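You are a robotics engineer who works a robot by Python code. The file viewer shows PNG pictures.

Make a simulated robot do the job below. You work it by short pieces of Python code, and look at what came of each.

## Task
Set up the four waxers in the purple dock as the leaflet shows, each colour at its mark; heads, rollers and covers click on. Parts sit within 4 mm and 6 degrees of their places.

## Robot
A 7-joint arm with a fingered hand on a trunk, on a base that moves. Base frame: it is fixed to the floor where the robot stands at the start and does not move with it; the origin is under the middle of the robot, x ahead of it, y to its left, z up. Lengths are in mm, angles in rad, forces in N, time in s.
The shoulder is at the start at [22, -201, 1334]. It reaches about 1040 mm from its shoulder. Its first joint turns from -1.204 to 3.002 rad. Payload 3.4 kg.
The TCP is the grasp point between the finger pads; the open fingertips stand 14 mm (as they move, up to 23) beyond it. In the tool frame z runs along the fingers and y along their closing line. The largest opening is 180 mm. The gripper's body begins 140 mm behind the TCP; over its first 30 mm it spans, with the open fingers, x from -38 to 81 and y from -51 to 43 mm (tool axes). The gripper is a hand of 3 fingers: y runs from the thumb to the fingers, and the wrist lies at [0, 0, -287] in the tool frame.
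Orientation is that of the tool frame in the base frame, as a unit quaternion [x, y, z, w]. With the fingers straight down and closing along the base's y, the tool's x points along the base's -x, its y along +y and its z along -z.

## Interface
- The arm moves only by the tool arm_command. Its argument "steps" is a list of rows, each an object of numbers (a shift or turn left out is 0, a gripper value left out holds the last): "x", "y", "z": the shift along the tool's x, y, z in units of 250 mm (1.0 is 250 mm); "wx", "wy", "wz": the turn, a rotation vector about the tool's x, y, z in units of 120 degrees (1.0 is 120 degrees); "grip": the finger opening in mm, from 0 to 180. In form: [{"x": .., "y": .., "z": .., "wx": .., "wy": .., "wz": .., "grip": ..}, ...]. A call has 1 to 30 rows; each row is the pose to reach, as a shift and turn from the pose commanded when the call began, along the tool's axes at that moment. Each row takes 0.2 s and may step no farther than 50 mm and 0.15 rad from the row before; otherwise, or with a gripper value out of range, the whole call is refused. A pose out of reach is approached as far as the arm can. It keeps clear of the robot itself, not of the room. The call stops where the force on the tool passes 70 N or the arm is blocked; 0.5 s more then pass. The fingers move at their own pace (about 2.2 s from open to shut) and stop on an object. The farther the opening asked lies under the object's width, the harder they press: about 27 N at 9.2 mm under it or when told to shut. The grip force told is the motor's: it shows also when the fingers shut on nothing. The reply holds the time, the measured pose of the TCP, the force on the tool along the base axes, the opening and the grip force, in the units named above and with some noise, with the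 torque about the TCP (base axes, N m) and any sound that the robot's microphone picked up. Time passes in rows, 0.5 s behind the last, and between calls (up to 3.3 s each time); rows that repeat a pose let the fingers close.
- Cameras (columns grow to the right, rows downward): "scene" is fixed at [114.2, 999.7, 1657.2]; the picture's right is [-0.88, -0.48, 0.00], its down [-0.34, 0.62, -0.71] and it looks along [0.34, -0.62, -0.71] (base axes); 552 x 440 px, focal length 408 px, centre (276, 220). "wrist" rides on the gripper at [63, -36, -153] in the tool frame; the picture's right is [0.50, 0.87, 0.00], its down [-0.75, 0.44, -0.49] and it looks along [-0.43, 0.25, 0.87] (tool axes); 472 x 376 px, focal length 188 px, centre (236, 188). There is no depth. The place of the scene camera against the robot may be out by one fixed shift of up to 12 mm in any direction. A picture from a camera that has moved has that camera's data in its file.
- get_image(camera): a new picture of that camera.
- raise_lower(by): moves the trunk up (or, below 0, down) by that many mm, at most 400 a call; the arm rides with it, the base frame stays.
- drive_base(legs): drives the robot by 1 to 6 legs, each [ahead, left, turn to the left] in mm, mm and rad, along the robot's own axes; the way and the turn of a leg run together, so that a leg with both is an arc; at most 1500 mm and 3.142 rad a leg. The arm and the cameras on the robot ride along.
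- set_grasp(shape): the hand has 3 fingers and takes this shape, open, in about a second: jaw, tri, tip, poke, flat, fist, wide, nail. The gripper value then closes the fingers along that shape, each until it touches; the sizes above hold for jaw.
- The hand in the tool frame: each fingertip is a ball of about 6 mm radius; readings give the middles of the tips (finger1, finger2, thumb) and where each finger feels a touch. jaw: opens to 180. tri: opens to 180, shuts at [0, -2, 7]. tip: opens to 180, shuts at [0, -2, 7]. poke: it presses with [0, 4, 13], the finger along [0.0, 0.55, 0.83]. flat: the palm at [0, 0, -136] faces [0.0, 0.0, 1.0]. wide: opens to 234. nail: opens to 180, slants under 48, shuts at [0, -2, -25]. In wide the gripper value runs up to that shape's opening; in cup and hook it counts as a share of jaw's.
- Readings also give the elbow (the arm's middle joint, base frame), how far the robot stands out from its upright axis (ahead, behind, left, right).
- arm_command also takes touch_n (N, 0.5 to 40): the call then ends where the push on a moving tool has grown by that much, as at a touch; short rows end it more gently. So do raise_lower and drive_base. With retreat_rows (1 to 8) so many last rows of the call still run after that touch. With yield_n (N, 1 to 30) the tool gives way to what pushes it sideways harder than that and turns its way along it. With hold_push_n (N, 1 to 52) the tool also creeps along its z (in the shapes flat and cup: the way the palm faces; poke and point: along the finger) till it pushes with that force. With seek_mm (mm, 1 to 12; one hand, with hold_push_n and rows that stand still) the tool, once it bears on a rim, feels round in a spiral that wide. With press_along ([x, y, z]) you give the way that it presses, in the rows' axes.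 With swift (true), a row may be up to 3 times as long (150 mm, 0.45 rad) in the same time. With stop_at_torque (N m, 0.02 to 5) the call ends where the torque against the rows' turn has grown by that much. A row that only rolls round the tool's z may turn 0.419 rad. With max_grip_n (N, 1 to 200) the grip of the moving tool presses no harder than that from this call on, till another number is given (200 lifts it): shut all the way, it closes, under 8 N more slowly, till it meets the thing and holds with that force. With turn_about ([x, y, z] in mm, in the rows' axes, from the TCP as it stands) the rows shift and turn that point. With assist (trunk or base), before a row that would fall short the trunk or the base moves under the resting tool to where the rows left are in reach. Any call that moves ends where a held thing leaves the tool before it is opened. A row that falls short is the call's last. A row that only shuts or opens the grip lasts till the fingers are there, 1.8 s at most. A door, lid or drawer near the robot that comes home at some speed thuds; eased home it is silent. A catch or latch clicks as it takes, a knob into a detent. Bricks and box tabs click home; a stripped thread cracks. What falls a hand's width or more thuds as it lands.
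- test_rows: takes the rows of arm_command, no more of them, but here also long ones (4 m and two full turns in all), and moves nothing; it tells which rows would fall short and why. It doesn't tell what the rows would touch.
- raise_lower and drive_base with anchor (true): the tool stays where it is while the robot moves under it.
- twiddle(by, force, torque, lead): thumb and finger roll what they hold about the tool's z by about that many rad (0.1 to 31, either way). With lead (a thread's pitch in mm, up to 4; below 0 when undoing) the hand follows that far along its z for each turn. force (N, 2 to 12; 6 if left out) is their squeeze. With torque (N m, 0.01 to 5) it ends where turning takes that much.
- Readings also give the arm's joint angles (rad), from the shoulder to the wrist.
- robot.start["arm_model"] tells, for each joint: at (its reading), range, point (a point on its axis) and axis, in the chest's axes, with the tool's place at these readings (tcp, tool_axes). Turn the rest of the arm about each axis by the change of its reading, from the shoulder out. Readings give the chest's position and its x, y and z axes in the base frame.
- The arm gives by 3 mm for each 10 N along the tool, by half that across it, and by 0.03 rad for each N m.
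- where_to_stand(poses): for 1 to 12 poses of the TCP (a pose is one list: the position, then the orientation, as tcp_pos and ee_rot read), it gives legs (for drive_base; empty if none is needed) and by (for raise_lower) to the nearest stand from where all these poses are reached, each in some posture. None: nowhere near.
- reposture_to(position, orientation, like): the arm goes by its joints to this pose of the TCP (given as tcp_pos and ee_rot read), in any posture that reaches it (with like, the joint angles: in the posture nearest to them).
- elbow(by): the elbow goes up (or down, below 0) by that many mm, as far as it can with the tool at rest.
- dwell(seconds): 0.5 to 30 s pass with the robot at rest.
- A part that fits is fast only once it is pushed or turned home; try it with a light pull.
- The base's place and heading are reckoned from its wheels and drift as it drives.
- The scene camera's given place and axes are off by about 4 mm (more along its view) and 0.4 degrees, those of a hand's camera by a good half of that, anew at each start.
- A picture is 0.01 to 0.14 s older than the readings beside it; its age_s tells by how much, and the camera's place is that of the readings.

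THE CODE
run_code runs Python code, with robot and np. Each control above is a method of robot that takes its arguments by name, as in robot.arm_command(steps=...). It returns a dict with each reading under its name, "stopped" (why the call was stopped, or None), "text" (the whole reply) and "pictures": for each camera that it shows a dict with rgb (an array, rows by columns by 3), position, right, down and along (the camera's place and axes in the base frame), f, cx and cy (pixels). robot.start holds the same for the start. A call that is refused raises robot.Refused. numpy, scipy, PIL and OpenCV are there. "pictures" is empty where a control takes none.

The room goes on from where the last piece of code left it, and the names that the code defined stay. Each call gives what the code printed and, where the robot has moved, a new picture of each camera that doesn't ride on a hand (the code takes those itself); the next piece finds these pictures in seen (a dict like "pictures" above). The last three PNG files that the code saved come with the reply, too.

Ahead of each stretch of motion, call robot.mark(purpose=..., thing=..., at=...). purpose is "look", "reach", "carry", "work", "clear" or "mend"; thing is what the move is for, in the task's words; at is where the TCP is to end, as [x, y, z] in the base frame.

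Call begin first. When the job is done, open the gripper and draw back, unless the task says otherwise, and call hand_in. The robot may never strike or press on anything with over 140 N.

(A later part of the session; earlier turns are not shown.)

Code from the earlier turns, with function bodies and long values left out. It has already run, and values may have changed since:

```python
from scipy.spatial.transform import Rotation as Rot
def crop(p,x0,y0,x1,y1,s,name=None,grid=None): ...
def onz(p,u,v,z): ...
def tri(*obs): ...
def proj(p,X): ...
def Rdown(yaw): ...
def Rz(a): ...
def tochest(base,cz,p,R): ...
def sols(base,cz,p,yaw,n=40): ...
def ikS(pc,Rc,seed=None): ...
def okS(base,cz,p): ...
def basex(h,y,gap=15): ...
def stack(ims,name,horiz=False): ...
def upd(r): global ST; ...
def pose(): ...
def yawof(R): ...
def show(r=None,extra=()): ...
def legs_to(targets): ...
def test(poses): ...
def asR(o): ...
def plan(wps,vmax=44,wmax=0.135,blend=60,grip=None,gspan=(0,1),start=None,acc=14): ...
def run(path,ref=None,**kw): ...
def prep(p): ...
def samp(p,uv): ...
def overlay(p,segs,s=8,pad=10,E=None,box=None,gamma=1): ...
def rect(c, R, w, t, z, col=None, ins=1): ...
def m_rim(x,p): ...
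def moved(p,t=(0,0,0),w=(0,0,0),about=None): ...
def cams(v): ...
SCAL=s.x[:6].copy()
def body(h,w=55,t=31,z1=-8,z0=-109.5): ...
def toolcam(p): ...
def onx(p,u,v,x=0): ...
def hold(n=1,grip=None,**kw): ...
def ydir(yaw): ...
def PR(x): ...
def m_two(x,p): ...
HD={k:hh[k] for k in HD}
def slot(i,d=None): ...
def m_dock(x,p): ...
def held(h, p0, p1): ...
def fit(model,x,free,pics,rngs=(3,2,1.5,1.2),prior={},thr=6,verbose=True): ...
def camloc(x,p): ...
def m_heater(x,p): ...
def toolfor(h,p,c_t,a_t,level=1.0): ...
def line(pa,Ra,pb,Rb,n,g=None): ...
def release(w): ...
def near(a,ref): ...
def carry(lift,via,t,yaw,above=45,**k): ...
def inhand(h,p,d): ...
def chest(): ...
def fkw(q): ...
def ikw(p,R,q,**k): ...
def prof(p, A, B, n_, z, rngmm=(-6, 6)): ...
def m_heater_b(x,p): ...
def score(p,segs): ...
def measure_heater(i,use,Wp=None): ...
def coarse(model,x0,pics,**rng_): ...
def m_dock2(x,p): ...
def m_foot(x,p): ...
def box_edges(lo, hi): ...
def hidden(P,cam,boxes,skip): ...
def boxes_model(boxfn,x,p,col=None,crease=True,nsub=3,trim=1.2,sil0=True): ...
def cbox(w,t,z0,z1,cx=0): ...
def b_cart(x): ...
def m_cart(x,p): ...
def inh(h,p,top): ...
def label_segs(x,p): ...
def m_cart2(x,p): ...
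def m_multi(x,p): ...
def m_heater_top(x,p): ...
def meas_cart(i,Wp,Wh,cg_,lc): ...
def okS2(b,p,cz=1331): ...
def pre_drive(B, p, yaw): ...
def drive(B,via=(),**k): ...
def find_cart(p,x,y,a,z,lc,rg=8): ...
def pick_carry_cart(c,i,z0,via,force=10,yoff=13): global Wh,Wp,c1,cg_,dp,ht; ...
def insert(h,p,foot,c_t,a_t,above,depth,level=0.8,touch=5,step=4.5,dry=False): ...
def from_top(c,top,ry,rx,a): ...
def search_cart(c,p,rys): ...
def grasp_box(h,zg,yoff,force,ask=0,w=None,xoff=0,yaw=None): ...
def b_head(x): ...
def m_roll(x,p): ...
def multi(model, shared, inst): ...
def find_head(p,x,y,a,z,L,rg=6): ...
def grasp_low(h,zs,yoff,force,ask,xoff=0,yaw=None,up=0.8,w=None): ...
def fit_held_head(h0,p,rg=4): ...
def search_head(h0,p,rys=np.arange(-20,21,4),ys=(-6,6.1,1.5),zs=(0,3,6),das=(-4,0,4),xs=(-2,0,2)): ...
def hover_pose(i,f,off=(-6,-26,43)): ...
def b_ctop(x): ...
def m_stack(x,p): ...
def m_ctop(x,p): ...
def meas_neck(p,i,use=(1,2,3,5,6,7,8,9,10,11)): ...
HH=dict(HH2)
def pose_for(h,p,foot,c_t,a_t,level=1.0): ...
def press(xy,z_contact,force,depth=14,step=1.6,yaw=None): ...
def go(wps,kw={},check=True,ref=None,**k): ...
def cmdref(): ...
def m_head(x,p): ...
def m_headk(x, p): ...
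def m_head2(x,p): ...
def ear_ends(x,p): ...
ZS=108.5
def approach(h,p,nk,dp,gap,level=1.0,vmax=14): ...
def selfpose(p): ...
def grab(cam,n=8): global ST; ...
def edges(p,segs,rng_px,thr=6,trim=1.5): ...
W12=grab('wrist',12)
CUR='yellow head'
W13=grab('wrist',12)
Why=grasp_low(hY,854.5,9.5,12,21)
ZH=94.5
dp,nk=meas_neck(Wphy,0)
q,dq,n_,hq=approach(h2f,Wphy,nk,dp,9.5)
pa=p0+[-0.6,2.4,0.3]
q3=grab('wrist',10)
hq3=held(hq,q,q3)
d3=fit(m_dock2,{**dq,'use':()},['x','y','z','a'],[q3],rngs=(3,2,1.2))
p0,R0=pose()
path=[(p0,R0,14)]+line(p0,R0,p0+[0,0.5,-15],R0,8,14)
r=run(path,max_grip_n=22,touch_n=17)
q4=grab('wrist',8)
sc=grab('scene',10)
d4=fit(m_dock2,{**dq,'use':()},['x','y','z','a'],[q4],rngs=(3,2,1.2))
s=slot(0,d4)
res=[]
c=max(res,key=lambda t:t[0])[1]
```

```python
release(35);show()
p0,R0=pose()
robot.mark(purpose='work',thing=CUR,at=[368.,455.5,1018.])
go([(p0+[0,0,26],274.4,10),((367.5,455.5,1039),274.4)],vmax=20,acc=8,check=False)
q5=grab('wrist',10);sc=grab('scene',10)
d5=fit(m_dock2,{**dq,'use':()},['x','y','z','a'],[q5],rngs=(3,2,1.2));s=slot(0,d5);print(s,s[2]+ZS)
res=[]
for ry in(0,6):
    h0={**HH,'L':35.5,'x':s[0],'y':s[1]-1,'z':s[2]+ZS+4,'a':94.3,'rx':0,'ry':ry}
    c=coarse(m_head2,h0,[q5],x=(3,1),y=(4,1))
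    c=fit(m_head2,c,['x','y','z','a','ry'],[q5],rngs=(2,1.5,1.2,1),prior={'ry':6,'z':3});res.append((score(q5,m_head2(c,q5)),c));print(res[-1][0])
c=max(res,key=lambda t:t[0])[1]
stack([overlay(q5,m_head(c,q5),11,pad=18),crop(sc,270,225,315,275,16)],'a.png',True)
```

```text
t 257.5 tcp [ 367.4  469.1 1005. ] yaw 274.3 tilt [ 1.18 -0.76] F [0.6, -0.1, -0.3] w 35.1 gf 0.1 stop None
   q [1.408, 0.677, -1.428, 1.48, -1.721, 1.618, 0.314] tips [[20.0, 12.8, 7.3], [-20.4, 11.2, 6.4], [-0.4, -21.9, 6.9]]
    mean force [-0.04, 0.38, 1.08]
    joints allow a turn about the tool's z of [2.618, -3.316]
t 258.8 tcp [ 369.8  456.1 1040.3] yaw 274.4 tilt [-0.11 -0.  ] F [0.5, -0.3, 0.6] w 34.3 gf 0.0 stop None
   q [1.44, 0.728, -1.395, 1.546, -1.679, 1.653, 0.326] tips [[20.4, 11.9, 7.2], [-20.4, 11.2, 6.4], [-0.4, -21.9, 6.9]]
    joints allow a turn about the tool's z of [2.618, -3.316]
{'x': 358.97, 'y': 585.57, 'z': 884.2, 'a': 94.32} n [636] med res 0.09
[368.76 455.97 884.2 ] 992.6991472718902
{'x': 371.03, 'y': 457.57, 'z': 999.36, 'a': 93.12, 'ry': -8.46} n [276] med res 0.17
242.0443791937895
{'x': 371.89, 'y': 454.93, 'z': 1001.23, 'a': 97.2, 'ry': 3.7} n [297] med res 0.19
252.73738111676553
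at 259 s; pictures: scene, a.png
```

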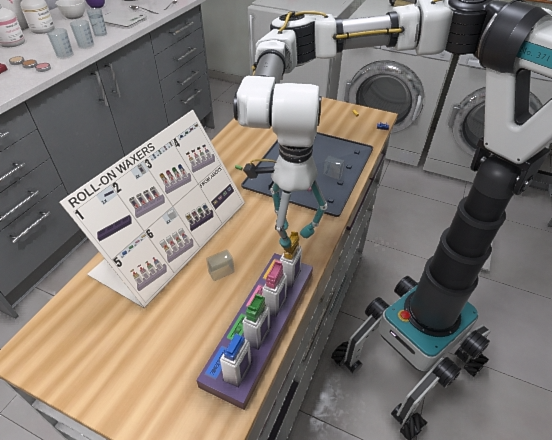

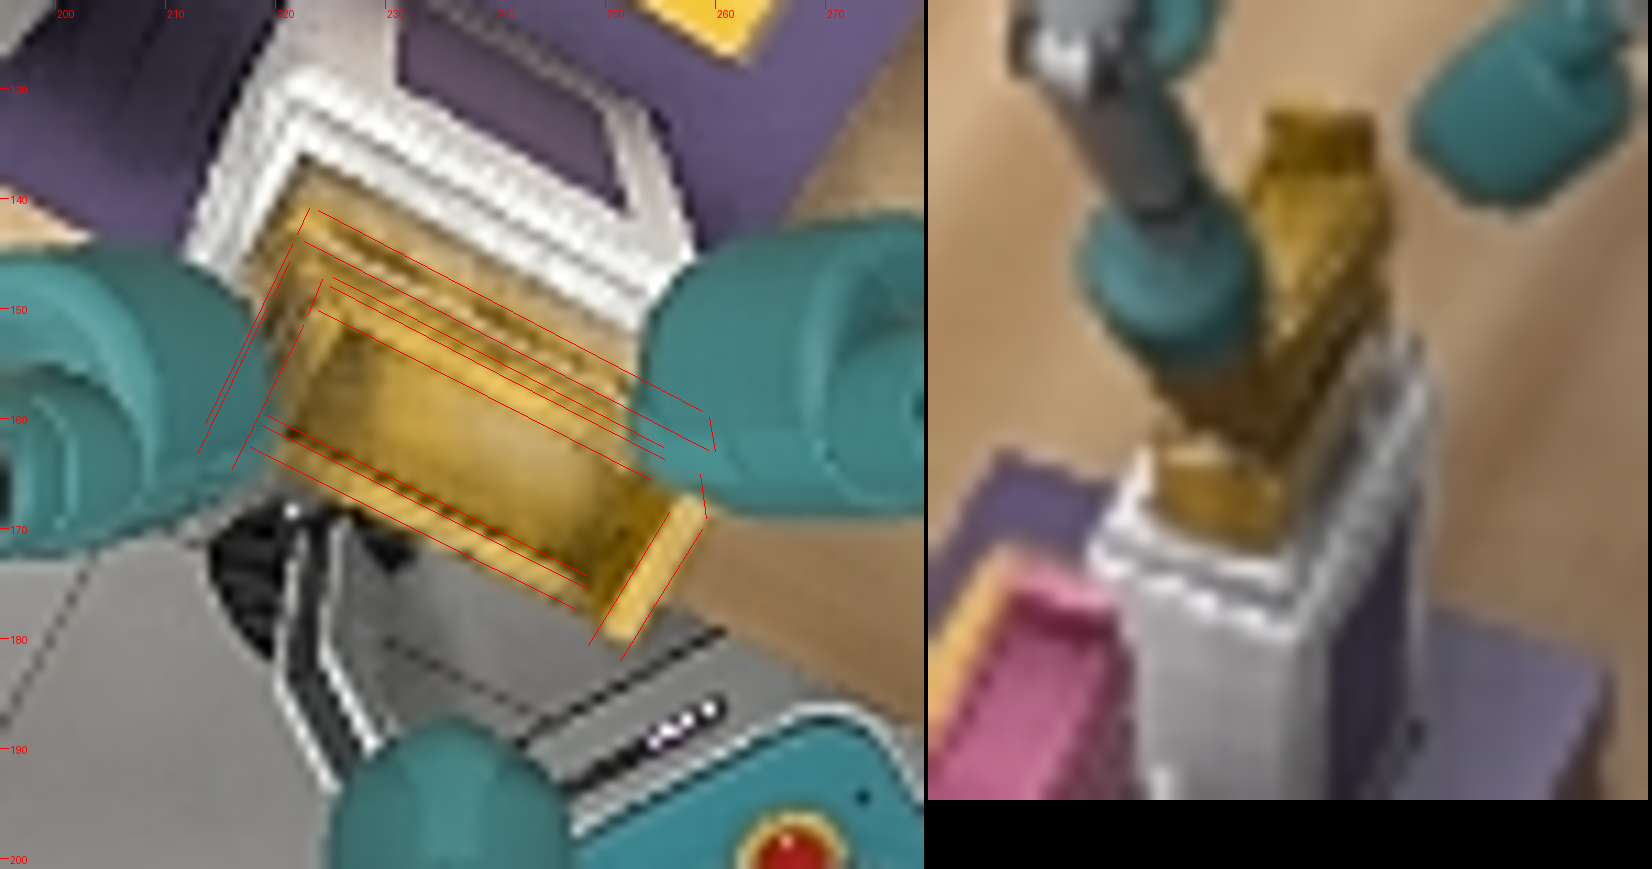

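```python
def scn(n=12):
    s=grab('scene',n);return moved(s,SCAL[:3],SCAL[3:])
S5=scn(16)
hs=[]
ds=fit(m_dock2,{**d5,'use':()},['x','y','a'],[S5],rngs=(3,2,1.2))
S5=moved(S5,[d5['x']-ds['x'],d5['y']-ds['y'],0])
ims=[]
for i,L in((1,35.5),(2,25.5)):
    s=slot(i,d5);h0={**HH,'x':s[0],'y':s[1],'z':s[2]+ZS,'a':d5['a'],'L':L,'rx':0,'ry':0}
    ims.append(overlay(S5,m_head(h0,S5),14,pad=8))
s=slot(0,d5);st={**nk,'hx':s[0],'hy':s[1],'hz':s[2]+ZH,'x':s[0],'y':s[1],'z':s[2]+ZS}
ims.append(overlay(S5,m_stack(st,S5),14,box=(272,226,310,270)))
stack(ims,'a.png',True)
stack([crop(S5,275,226,307,268,22,None,5),crop(q5,205,125,270,190,14,None,5)],'b.png',True)
```

```text
{'x': 357.04, 'y': 590.31, 'a': 94.28} n [342] med res 0.25
at 259 s; pictures: a.png, b.png
```

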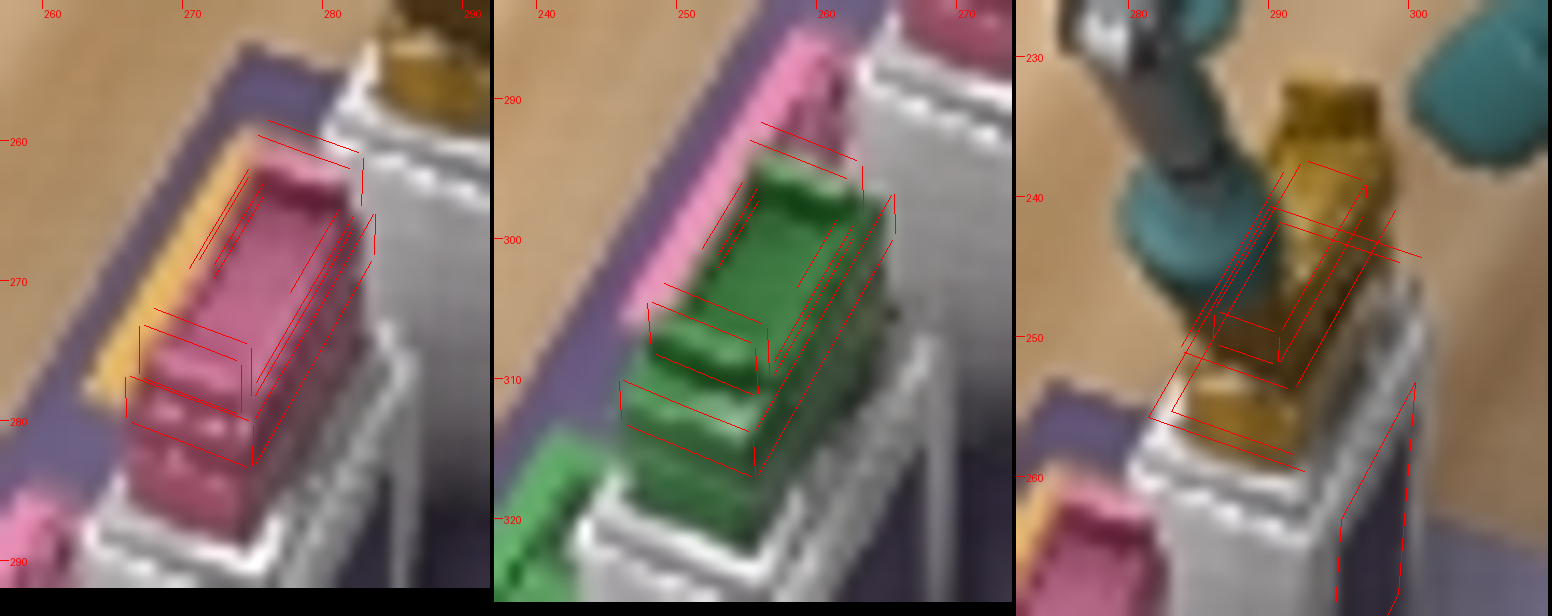

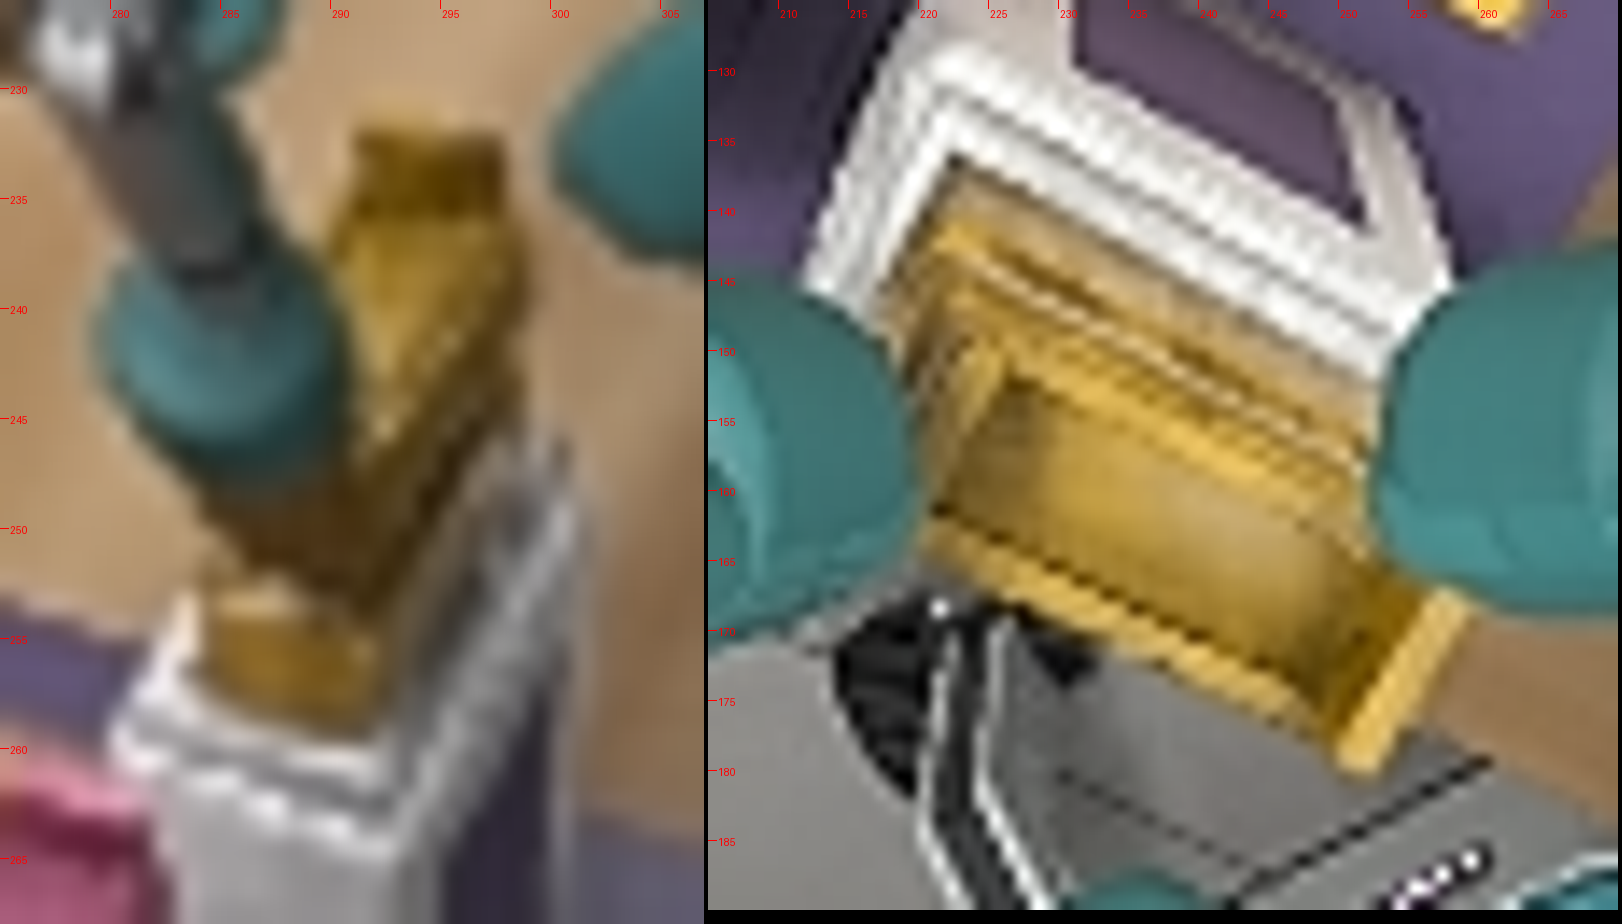

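```python
def cal_scene(S,d,heads=((1,35.5),(2,25.5))):
    off=[]
    for i,L in heads:
        s=slot(i,d);h0={**HH,'x':s[0],'y':s[1],'z':s[2]+ZS,'a':d['a'],'L':L,'rx':0,'ry':0}
        c=coarse(m_head2,h0,[S],x=(3,1),y=(6,1));c=fit(m_head2,c,['x','y'],[S],rngs=(1.2,1));off.append([s[0]-c['x'],s[1]-c['y'],0])
    print(np.array(off));return moved(S,np.mean(off,0))
S5b=cal_scene(S5,d5)
print(tri((S5b,294.3,231.7),(q5,254,173.5)))
s=slot(0,d5);print('seated far ear top',s+Rz(94.3)@[-19.4,0,ZS+23.5])
res=[]
for ry in(-12,-6,0,6):
  for z in(4,8):
    h0={**HH,'L':35.5,'x':s[0],'y':s[1]-3,'z':s[2]+ZS+z,'a':94.3,'rx':0,'ry':ry}
    c=coarse(m_head2,h0,[q5,S5b],x=(3,1),y=(5,1))
    c=fit(m_head2,c,['x','y','z','a','ry','rx'],[q5,S5b],rngs=(1.5,1.2,1),prior={'ry':6,'z':3,'rx':4});res.append((score(q5,m_head2(c,q5))+score(S5b,m_head2(c,S5b)),c));print(res[-1][0])
c=max(res,key=lambda t:t[0])[1]
stack([overlay(q5,m_head(c,q5),12,pad=12),overlay(S5b,m_head(c,S5b),20,pad=8)],'a.png',True)
```

```text
{'x': 361.38, 'y': 546.87} n [68] med res 0.30
{'x': 355.52, 'y': 631.92} n [59] med res 0.35
[[ 0.85 -4.5   0.  ]
 [ 0.19 -3.15  0.  ]]
(array([ 373.38,  435.11, 1019.52]), array([0.92, 0.92]))
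seated far ear top [ 370.21  436.62 1016.2 ]
{'x': 371.06, 'y': 458.43, 'z': 999.94, 'a': 92.84, 'ry': -10.2, 'rx': 0.44} n [275, 29] med res 0.18
306.3744521924728
{'x': 371.57, 'y': 459.41, 'z': 1002.01, 'a': 92.65, 'ry': -11.88, 'rx': 0.97} n [299, 30] med res 0.18
314.2580626683948
{'x': 370.78, 'y': 457.62, 'z': 998.83, 'a': 92.99, 'ry': -8.78, 'rx': 0.36} n [276, 31] med res 0.19
303.9503468849784
{'x': 371.59, 'y': 459.35, 'z': 1002.07, 'a': 92.71, 'ry': -11.46, 'rx': 0.92} n [300, 35] med res 0.20
315.88123279939526
{'x': 370.12, 'y': 455.16, 'z': 995.82, 'a': 94.05, 'ry': -4.15, 'rx': 0.04} n [276, 36] med res 0.27
297.7354280200011
{'x': 371.62, 'y': 455.52, 'z': 1000.9, 'a': 96.46, 'ry': 1.62, 'rx': 0.68} n [304, 40] med res 0.19
322.8875803275342
{'x': 370.7, 'y': 452.93, 'z': 996.93, 'a': 97.13, 'ry': 5.22, 'rx': 0.05} n [284, 43] med res 0.21
309.2307084315517
{'x': 371.62, 'y': 454.81, 'z': 1000.7, 'a': 97.05, 'ry': 3.59, 'rx': 0.58} n [298, 43] med res 0.20
316.6522390092497
at 259 s; pictures: a.png
```

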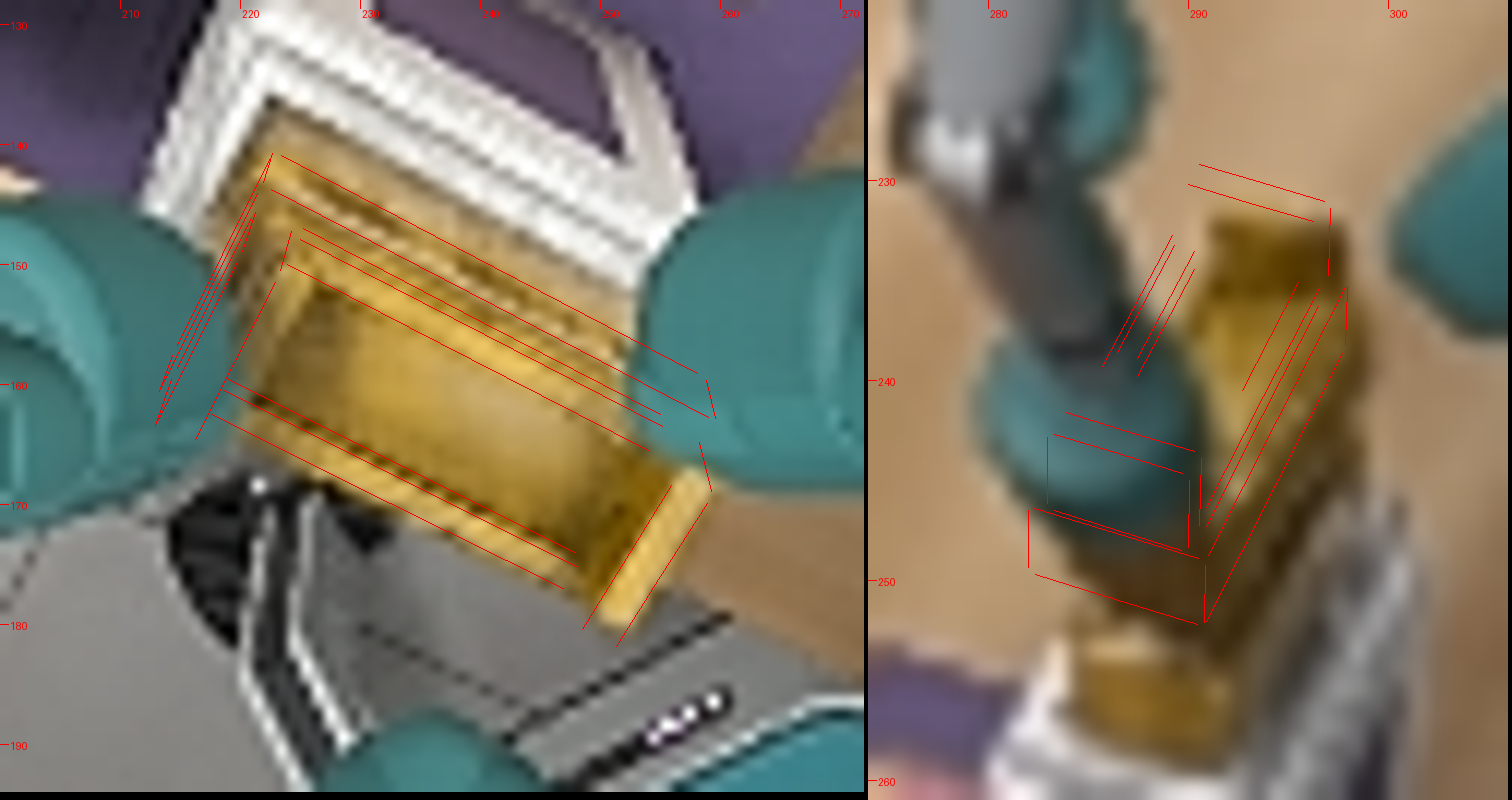

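```python
res=[]
ear=np.array([372.5,435.3,1019.0])
for ry in(-30,-25,-20,-15,-10,10,16):
  for dz in(-4,0):
    R=Rz(94.3)@Rot.from_rotvec(np.radians([0,ry,0])).as_matrix()
    e=onz(q5,254,173.5,ear[2]+dz);c0=e-R@[-19.4,0,23.5]
    h0={**HH,'L':35.5,'x':c0[0],'y':c0[1],'z':c0[2],'a':94.3,'rx':0,'ry':ry}
    c=fit(m_head2,h0,['x','y','z','a','ry','rx'],[q5],rngs=(1.5,1.2,1),prior={'ry':4,'z':2,'rx':3,'a':3});res.append((score(q5,m_head2(c,q5)),score(S5b,m_head2(c,S5b)),c));print(ry,dz,res[-1][:2])
res.sort(key=lambda t:-t[0]-t[1])
stack([stack([overlay(q5,m_head(c,q5),10,box=(208,130,268,190)),overlay(S5b,m_head(c,S5b),16,box=(276,226,306,263))],None,True) for _,_,c in res[:2]],'a.png')
```

```text
{'x': 370.44, 'y': 461.8, 'z': 1003.43, 'a': 93.94, 'ry': -27.45, 'rx': 1.05} n [224] med res 0.31
-30 -4 (np.float64(186.50697459850545), np.float64(41.65210903364974))
{'x': 371.52, 'y': 463.57, 'z': 1008.06, 'a': 93.94, 'ry': -29.4, 'rx': 1.78} n [216] med res 0.32
-30 0 (np.float64(177.11588021453107), np.float64(38.7346951906251))
{'x': 369.98, 'y': 460.75, 'z': 1001.31, 'a': 94.02, 'ry': -23.78, 'rx': 2.53} n [235] med res 0.31
-25 -4 (np.float64(195.57315118504195), np.float64(40.613318097496595))
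{'x': 370.14, 'y': 460.33, 'z': 1001.26, 'a': 94.87, 'ry': -19.78, 'rx': 2.56} n [238] med res 0.31
-25 0 (np.float64(205.05978376113043), np.float64(46.658190127316004))
{'x': 371.43, 'y': 459.96, 'z': 1001.86, 'a': 91.88, 'ry': -15.38, 'rx': 1.0} n [293] med res 0.21
-20 -4 (np.float64(249.17177209220134), np.float64(49.58502381454754))
{'x': 371.54, 'y': 459.96, 'z': 1002.35, 'a': 92.25, 'ry': -14.69, 'rx': 1.26} n [286] med res 0.19
-20 0 (np.float64(252.08522176536653), np.float64(53.40236518575695))
{'x': 371.48, 'y': 459.32, 'z': 1001.76, 'a': 92.72, 'ry': -11.69, 'rx': 1.01} n [302] med res 0.17
-15 -4 (np.float64(259.33654830902714), np.float64(54.90681876449829))
{'x': 371.51, 'y': 459.37, 'z': 1001.85, 'a': 92.66, 'ry': -11.72, 'rx': 1.04} n [301] med res 0.18
-15 0 (np.float64(259.2574527715532), np.float64(54.91038322725094))
{'x': 371.46, 'y': 459.22, 'z': 1001.65, 'a': 92.83, 'ry': -11.31, 'rx': 1.24} n [293] med res 0.16
-10 -4 (np.float64(258.5119109607381), np.float64(54.863435438993214))
{'x': 371.46, 'y': 459.26, 'z': 1001.71, 'a': 92.75, 'ry': -11.32, 'rx': 1.66} n [287] med res 0.18
-10 0 (np.float64(255.95936790989776), np.float64(54.509158693087194))
{'x': 374.43, 'y': 450.28, 'z': 995.96, 'a': 95.38, 'ry': 12.56, 'rx': -2.51} n [209] med res 0.30
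10 -4 (np.float64(167.5718845580923), np.float64(65.83950500735882))
{'x': 375.89, 'y': 450.54, 'z': 1000.32, 'a': 97.52, 'ry': 15.8, 'rx': -2.81} n [214] med res 0.31
10 0 (np.float64(182.49739364759077), np.float64(49.8150040503272))
{'x': 372.71, 'y': 445.9, 'z': 987.33, 'a': 96.69, 'ry': 16.11, 'rx': -3.53} n [211] med res 0.29
16 -4 (np.float64(178.44658459980863), np.float64(72.18043515654853))
{'x': 375.01, 'y': 449.43, 'z': 997.19, 'a': 96.42, 'ry': 15.94, 'rx': -0.62} n [225] med res 0.30
16 0 (np.float64(178.3464193573598), np.float64(56.173485505399825))
at 259 s; pictures: a.png
```

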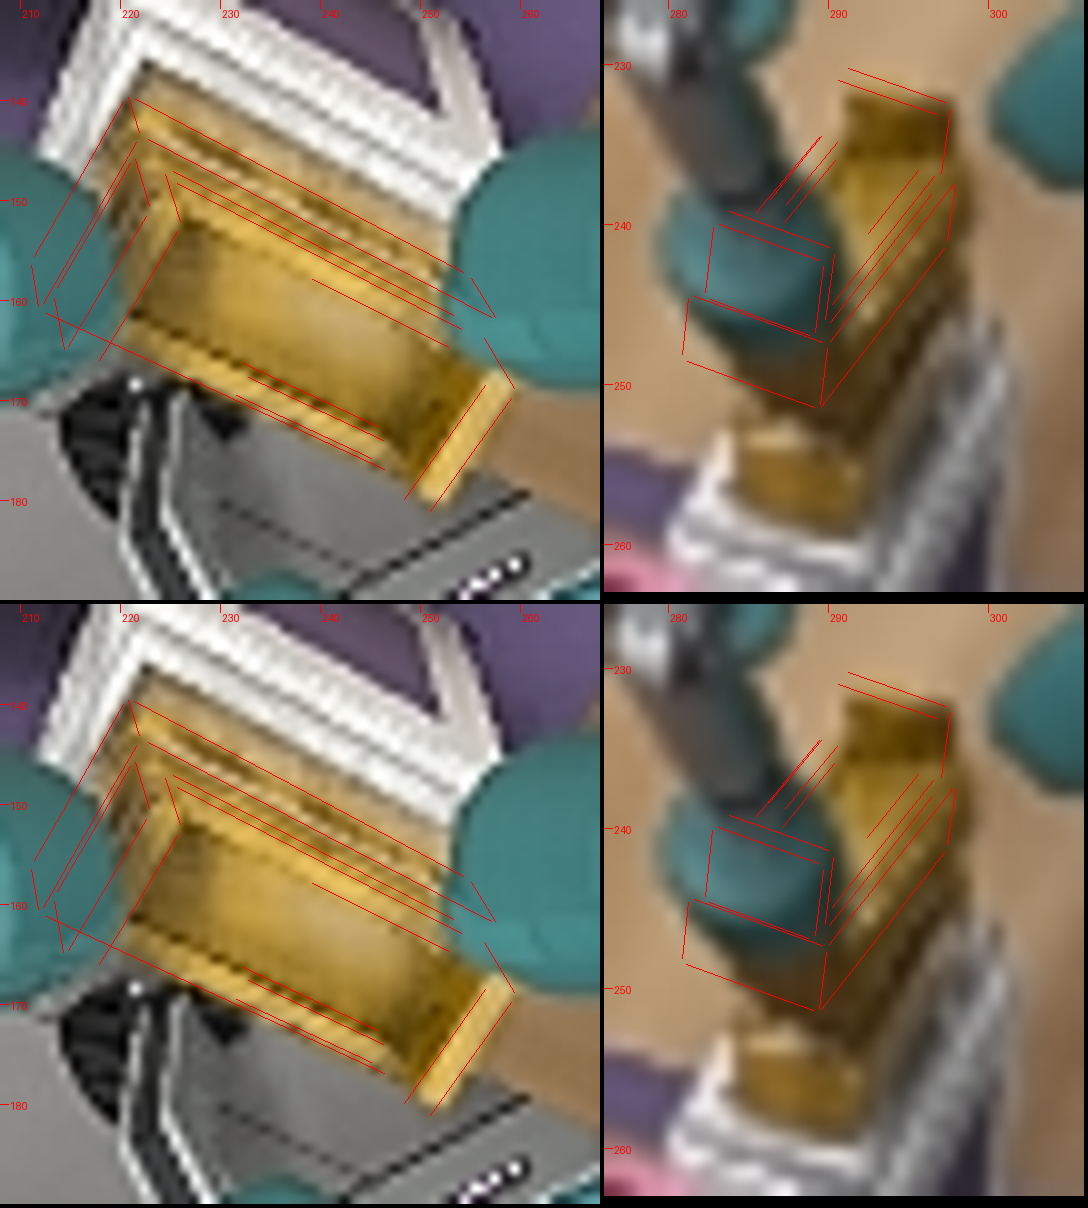

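```python
p0,R0=pose()
robot.mark(purpose='look',thing=CUR,at=[360.,444.,1055.])
go([(p0+[0,0,12],274.4,6),((360,444,1055),274.4)],vmax=12,acc=6,check=False)
q6=grab('wrist',14);S6=scn(16)
d6=fit(m_dock2,{**dq,'use':()},['x','y','z','a'],[q6],rngs=(3,2,1.2));s=slot(0,d6);print(s,s[2]+ZS)
S6=cal_scene(S6,d6)
stack([crop(S6,275,222,310,268,20,None,5),crop(q6,200,105,265,175,14,None,5)],'b.png',True)
```

```text
t 260.0 tcp [ 357.2  443.7 1055.4] yaw 274.8 tilt [-0.11 -0.  ] F [-0.1, 0.2, 0.0] w 34.3 gf 0.2 stop None
   q [1.456, 0.735, -1.384, 1.599, -1.66, 1.681, 0.363] tips [[20.4, 11.9, 7.2], [-20.4, 11.2, 6.4], [-0.4, -21.9, 6.9]]
    joints allow a turn about the tool's z of [2.618, -3.316]
{'x': 359.14, 'y': 585.18, 'z': 884.61, 'a': 94.27} n [590] med res 0.10
[368.83 455.56 884.61] 993.1117662615121
{'x': 360.42, 'y': 544.88} n [66] med res 0.35
{'x': 354.73, 'y': 630.14} n [51] med res 0.39
[[ 1.96 -2.91  0.  ]
 [ 1.18 -1.76  0.  ]]
at 260 s; pictures: scene, b.png
```

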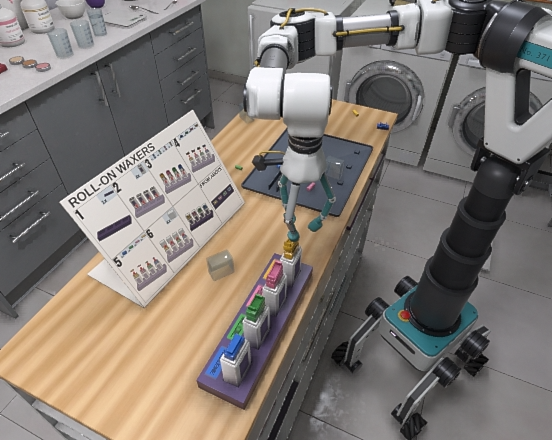

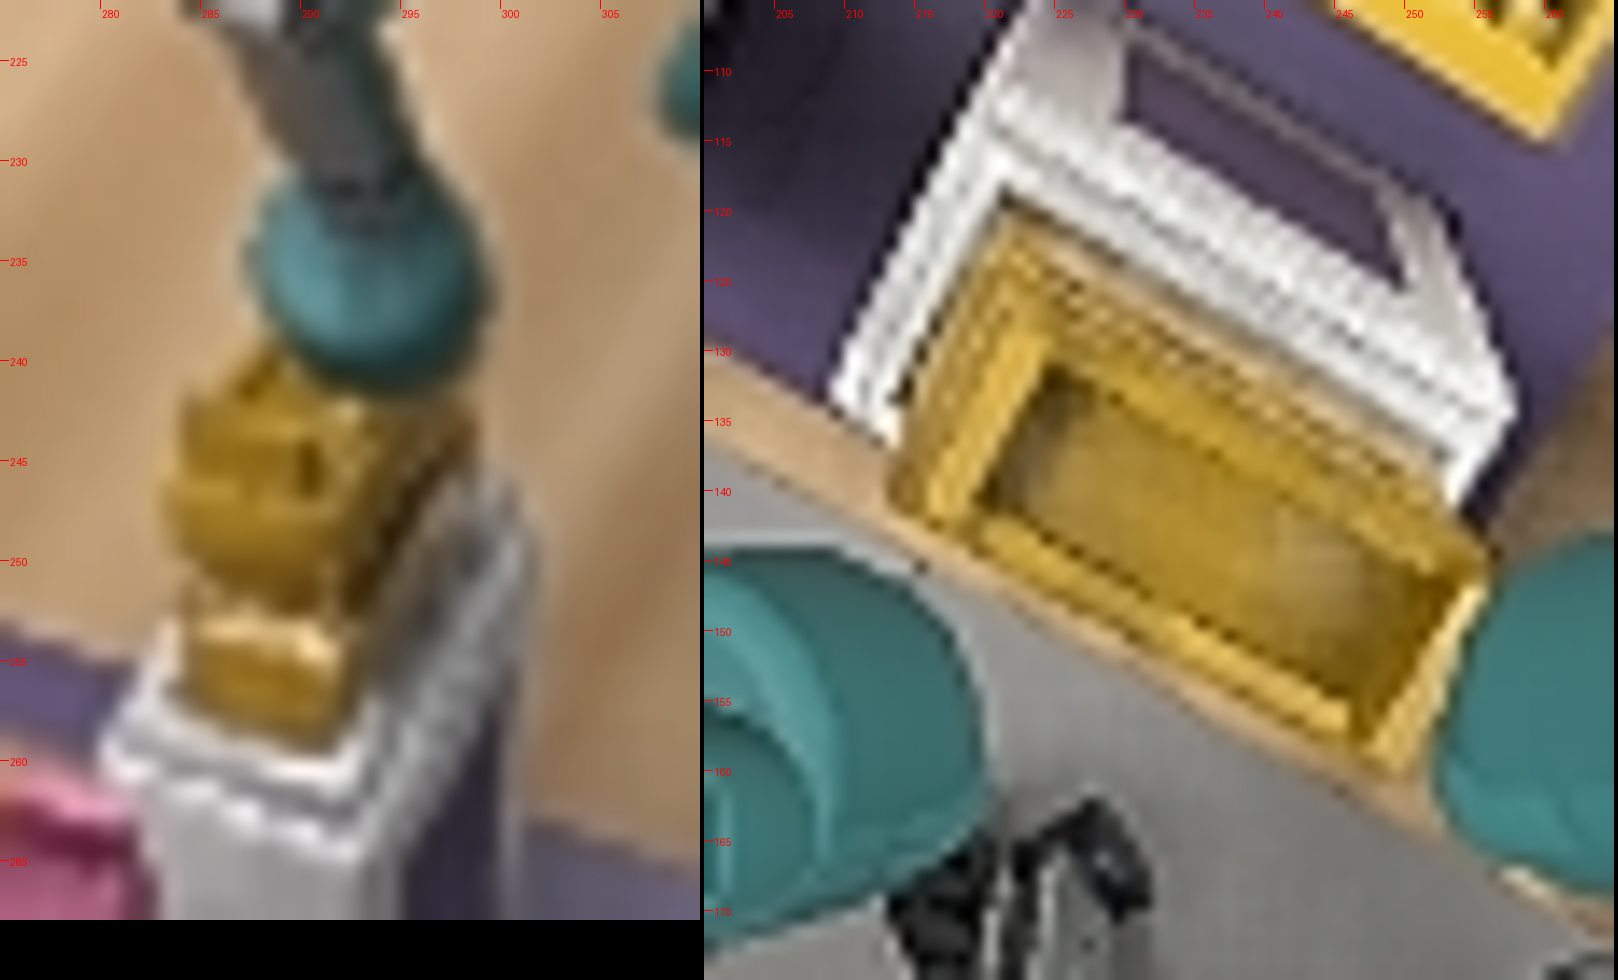

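```python
res=[]
for ry in(-16,-11,-6):
  for z in(3,7):
    h0={**HH,'L':35.5,'x':s[0],'y':s[1]-2,'z':s[2]+ZS+z,'a':94.3,'rx':0,'ry':ry}
    c=coarse(m_head2,h0,[q6],x=(3,1),y=(5,1))
    c=fit(m_head2,c,['x','y','z','a','ry','rx'],[q6,S6],rngs=(1.2,1,1),prior={'ry':4,'z':2,'rx':3,'a':3});res.append((score(q6,m_head2(c,q6)),score(S6,m_head2(c,S6)),c));print(ry,z,res[-1][:2])
res.sort(key=lambda t:-t[0]-t[1])
stack([stack([overlay(q6,m_head(c,q6),12,box=(205,112,262,168)),overlay(S6,m_head(c,S6),18,box=(276,226,306,263))],None,True) for _,_,c in res[:2]],'a.png')
print(tri((S6,287.3,242.0),(q6,221,135)))
print('seated near ear top',s+Rz(94.3)@[19.4,0,ZS+23.5])
print([onz(q6,252,153.2,z) for z in(1012,1016,1020)])
```

```text
{'x': 372.95, 'y': 457.91, 'z': 996.71, 'a': 92.85, 'ry': -13.12, 'rx': -3.84} n [243, 21] med res 0.23
-16 3 (np.float64(235.50209842447217), np.float64(37.36458776974898))
{'x': 369.87, 'y': 457.65, 'z': 1000.1, 'a': 93.47, 'ry': -10.52, 'rx': 3.02} n [321, 29] med res 0.18
-16 7 (np.float64(274.543807460694), np.float64(45.4083611341502))
{'x': 369.7, 'y': 457.52, 'z': 999.15, 'a': 93.6, 'ry': -10.33, 'rx': 3.23} n [317, 25] med res 0.17
-11 3 (np.float64(273.9532220500056), np.float64(45.79287639553267))
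{'x': 369.87, 'y': 457.64, 'z': 1000.03, 'a': 93.46, 'ry': -10.41, 'rx': 3.46} n [314, 30] med res 0.18
-11 7 (np.float64(275.382772063099), np.float64(45.005643747485394))
{'x': 369.48, 'y': 455.96, 'z': 997.41, 'a': 93.97, 'ry': -7.2, 'rx': 2.75} n [300, 25] med res 0.18
-6 3 (np.float64(259.8764410391222), np.float64(52.596848788261404))
{'x': 369.87, 'y': 457.59, 'z': 1000.04, 'a': 93.44, 'ry': -10.29, 'rx': 3.43} n [323, 27] med res 0.17
-6 7 (np.float64(275.59711700004607), np.float64(45.11193277999734))
(array([ 371.46,  472.14, 1017.26]), array([0.98, 0.98]))
seated near ear top [ 367.37  474.91 1016.61]
[array([ 372.08,  432.74, 1012.  ]), array([ 373.01,  433.83, 1016.  ]), array([ 373.94,  434.91, 1020.  ])]
at 260 s; pictures: a.png
```

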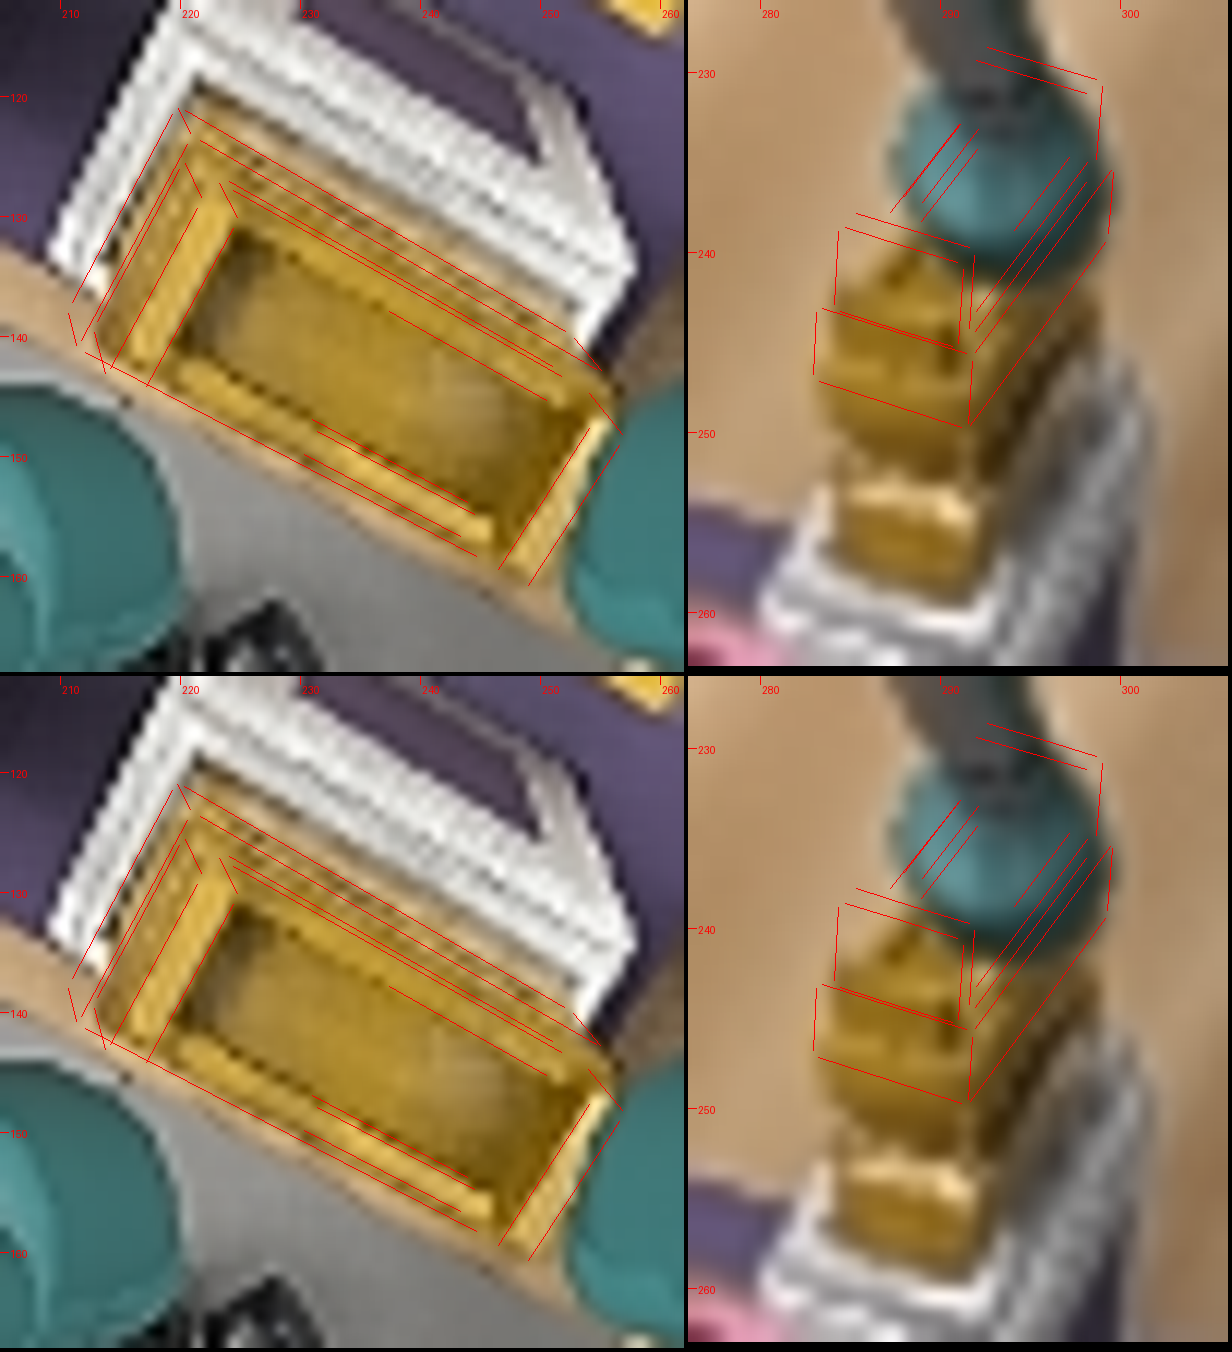

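```python
ims=[]
for i in(0,3):
    s=slot(i,d6);st={**nk,'hx':s[0],'hy':s[1],'hz':s[2]+ZH,'x':s[0],'y':s[1],'z':s[2]+ZS,'a':94.3,'ha':94.3}
    u=proj(S6,s+[0,0,ZS]).astype(int);box=(u[0]-16,u[1]-20,u[0]+16,u[1]+22)
    ims+=[overlay(S6,m_stack(st,S6),13,box=box),crop(S6,*box,13)]
stack(ims,'a.png',True)
for nm,p,a,b,z in(('W13',W13,(229.3,157.2),(258.6,173.7),878),('Why',Why,(228.3,175),(266.5,193.3),878),('W12 pink',W12,(213.3,138.5),(246.3,157),1015.3),('q6',q6,(221,135),(252,153.2),1019)):
    A,B=onz(p,*a,z),onz(p,*b,z);print(nm,A,B,np.linalg.norm(A-B),(A+B)/2)
s=slot(0,d6)
x0={**HD,'x':s[0],'y':s[1],'z':s[2]+ZH,'a':94.3,'use':nk['use']}
ht=fit(m_heater_top,x0,['x','y','a'],[q6],rngs=(2,1.5,1.2));print(s)
stack([overlay(q6,m_heater_top(ht,q6),12,box=(203,100,265,168)),crop(W12,200,100,262,168,12)],'b.png',True)
```

```text
W13 [506.42 -85.06 878.  ] [ 517.94 -121.37  878.  ] 38.09361702937643 [ 512.18 -103.21  878.  ]
Why [507.29 -88.85 878.  ] [ 520.83 -125.04  878.  ] 38.636136863697956 [ 514.06 -106.95  878.  ]
W12 pink [ 360.3   561.98 1015.3 ] [ 363.32  522.97 1015.3 ] 39.12117619130273 [ 361.81  542.47 1015.3 ]
q6 [ 371.13  471.62 1019.  ] [ 373.71  434.64 1019.  ] 37.073084270460434 [ 372.42  453.13 1019.  ]
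{'x': 369.37, 'y': 455.86, 'a': 94.91} n [137] med res 0.19
[368.83 455.56 884.61]
at 260 s; pictures: a.png, b.png
```

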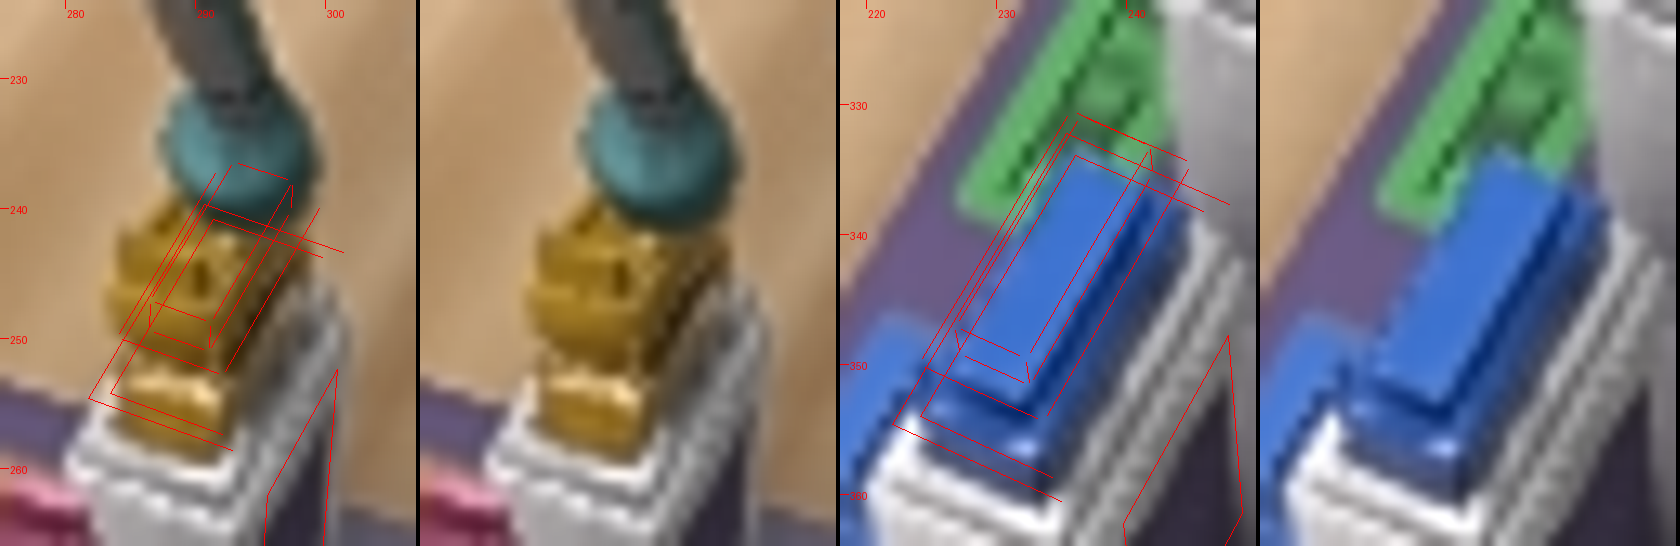

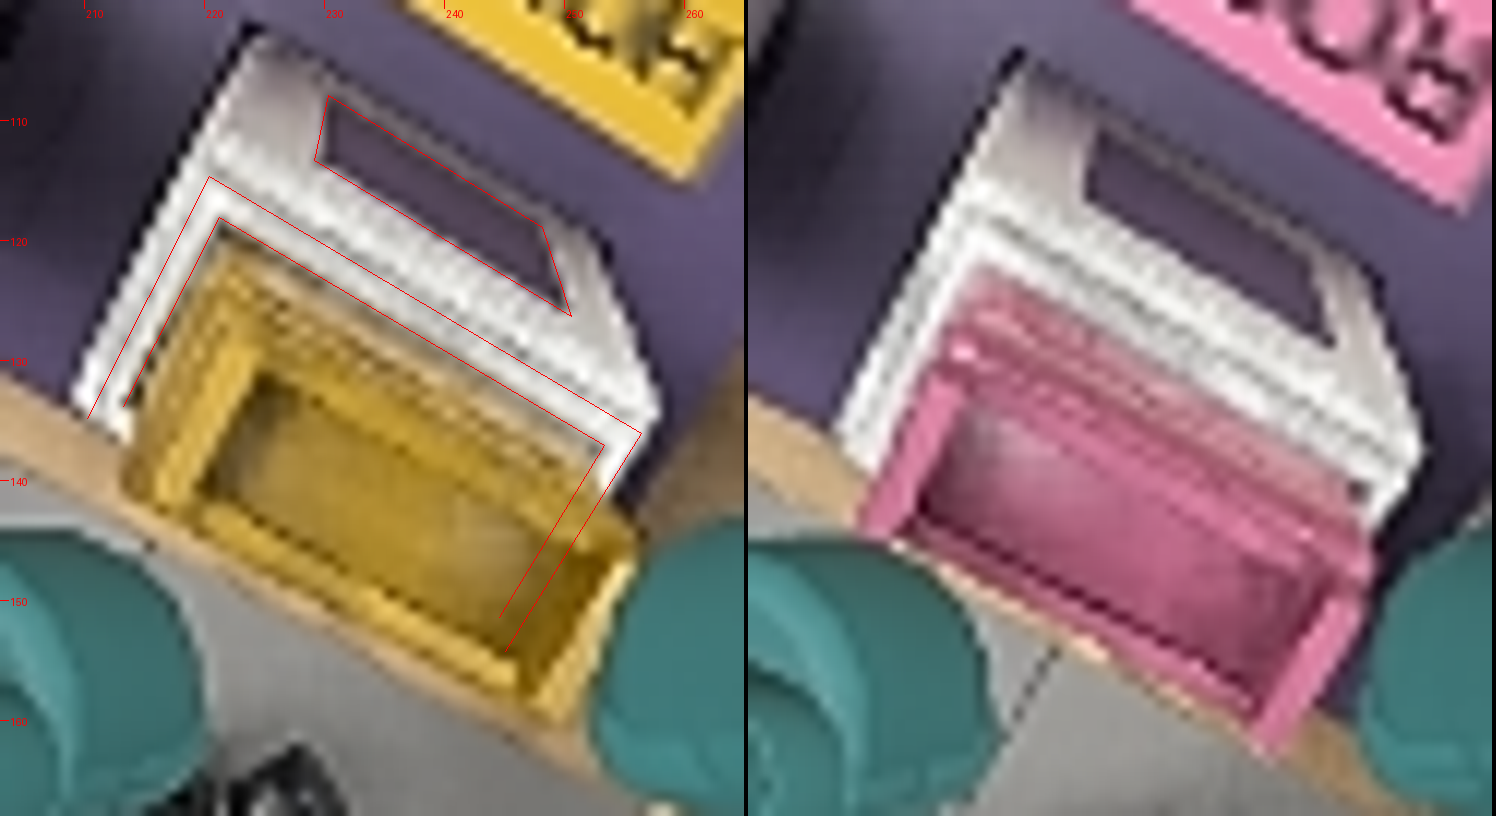

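```python
robot.mark(purpose='mend',thing=CUR,at=[369.,460.,1019.])
p0,R0=pose();R=Rdown(274.4)
pa=np.array([370.3,456.5,1041.])
r=run(line(p0,R0,pa,R,6,0)+[(pa,R,0)],max_grip_n=10);show(r)
q7=grab('wrist',10)
d7=fit(m_dock2,{**dq,'use':()},['x','y','z','a'],[q7],rngs=(3,2,1.2));s=slot(0,d7);print(s,q7['tcp'],q7['tcp']-s)
crop(q7,195,120,285,200,10,'a.png',10)
```

```text
t 262.0 tcp [ 369.4  455.5 1039.6] yaw 274.2 tilt [-0.22 -0.24] F [0.7, -0.1, 0.3] w 0.1 gf 10.4 stop None
   q [1.436, 0.726, -1.391, 1.541, -1.677, 1.656, 0.325] tips [[5.3, 2.0, 7.3], [-3.2, 3.8, 8.1], [-0.5, -3.0, 6.7]]
    joints allow a turn about the tool's z of [2.618, -3.316]
{'x': 358.96, 'y': 585.79, 'z': 884.9, 'a': 94.36} n [662] med res 0.11
[368.84 456.19 884.9 ] [ 370.27  456.12 1039.56] [  1.43  -0.07 154.66]
at 262 s; pictures: scene, a.png
```

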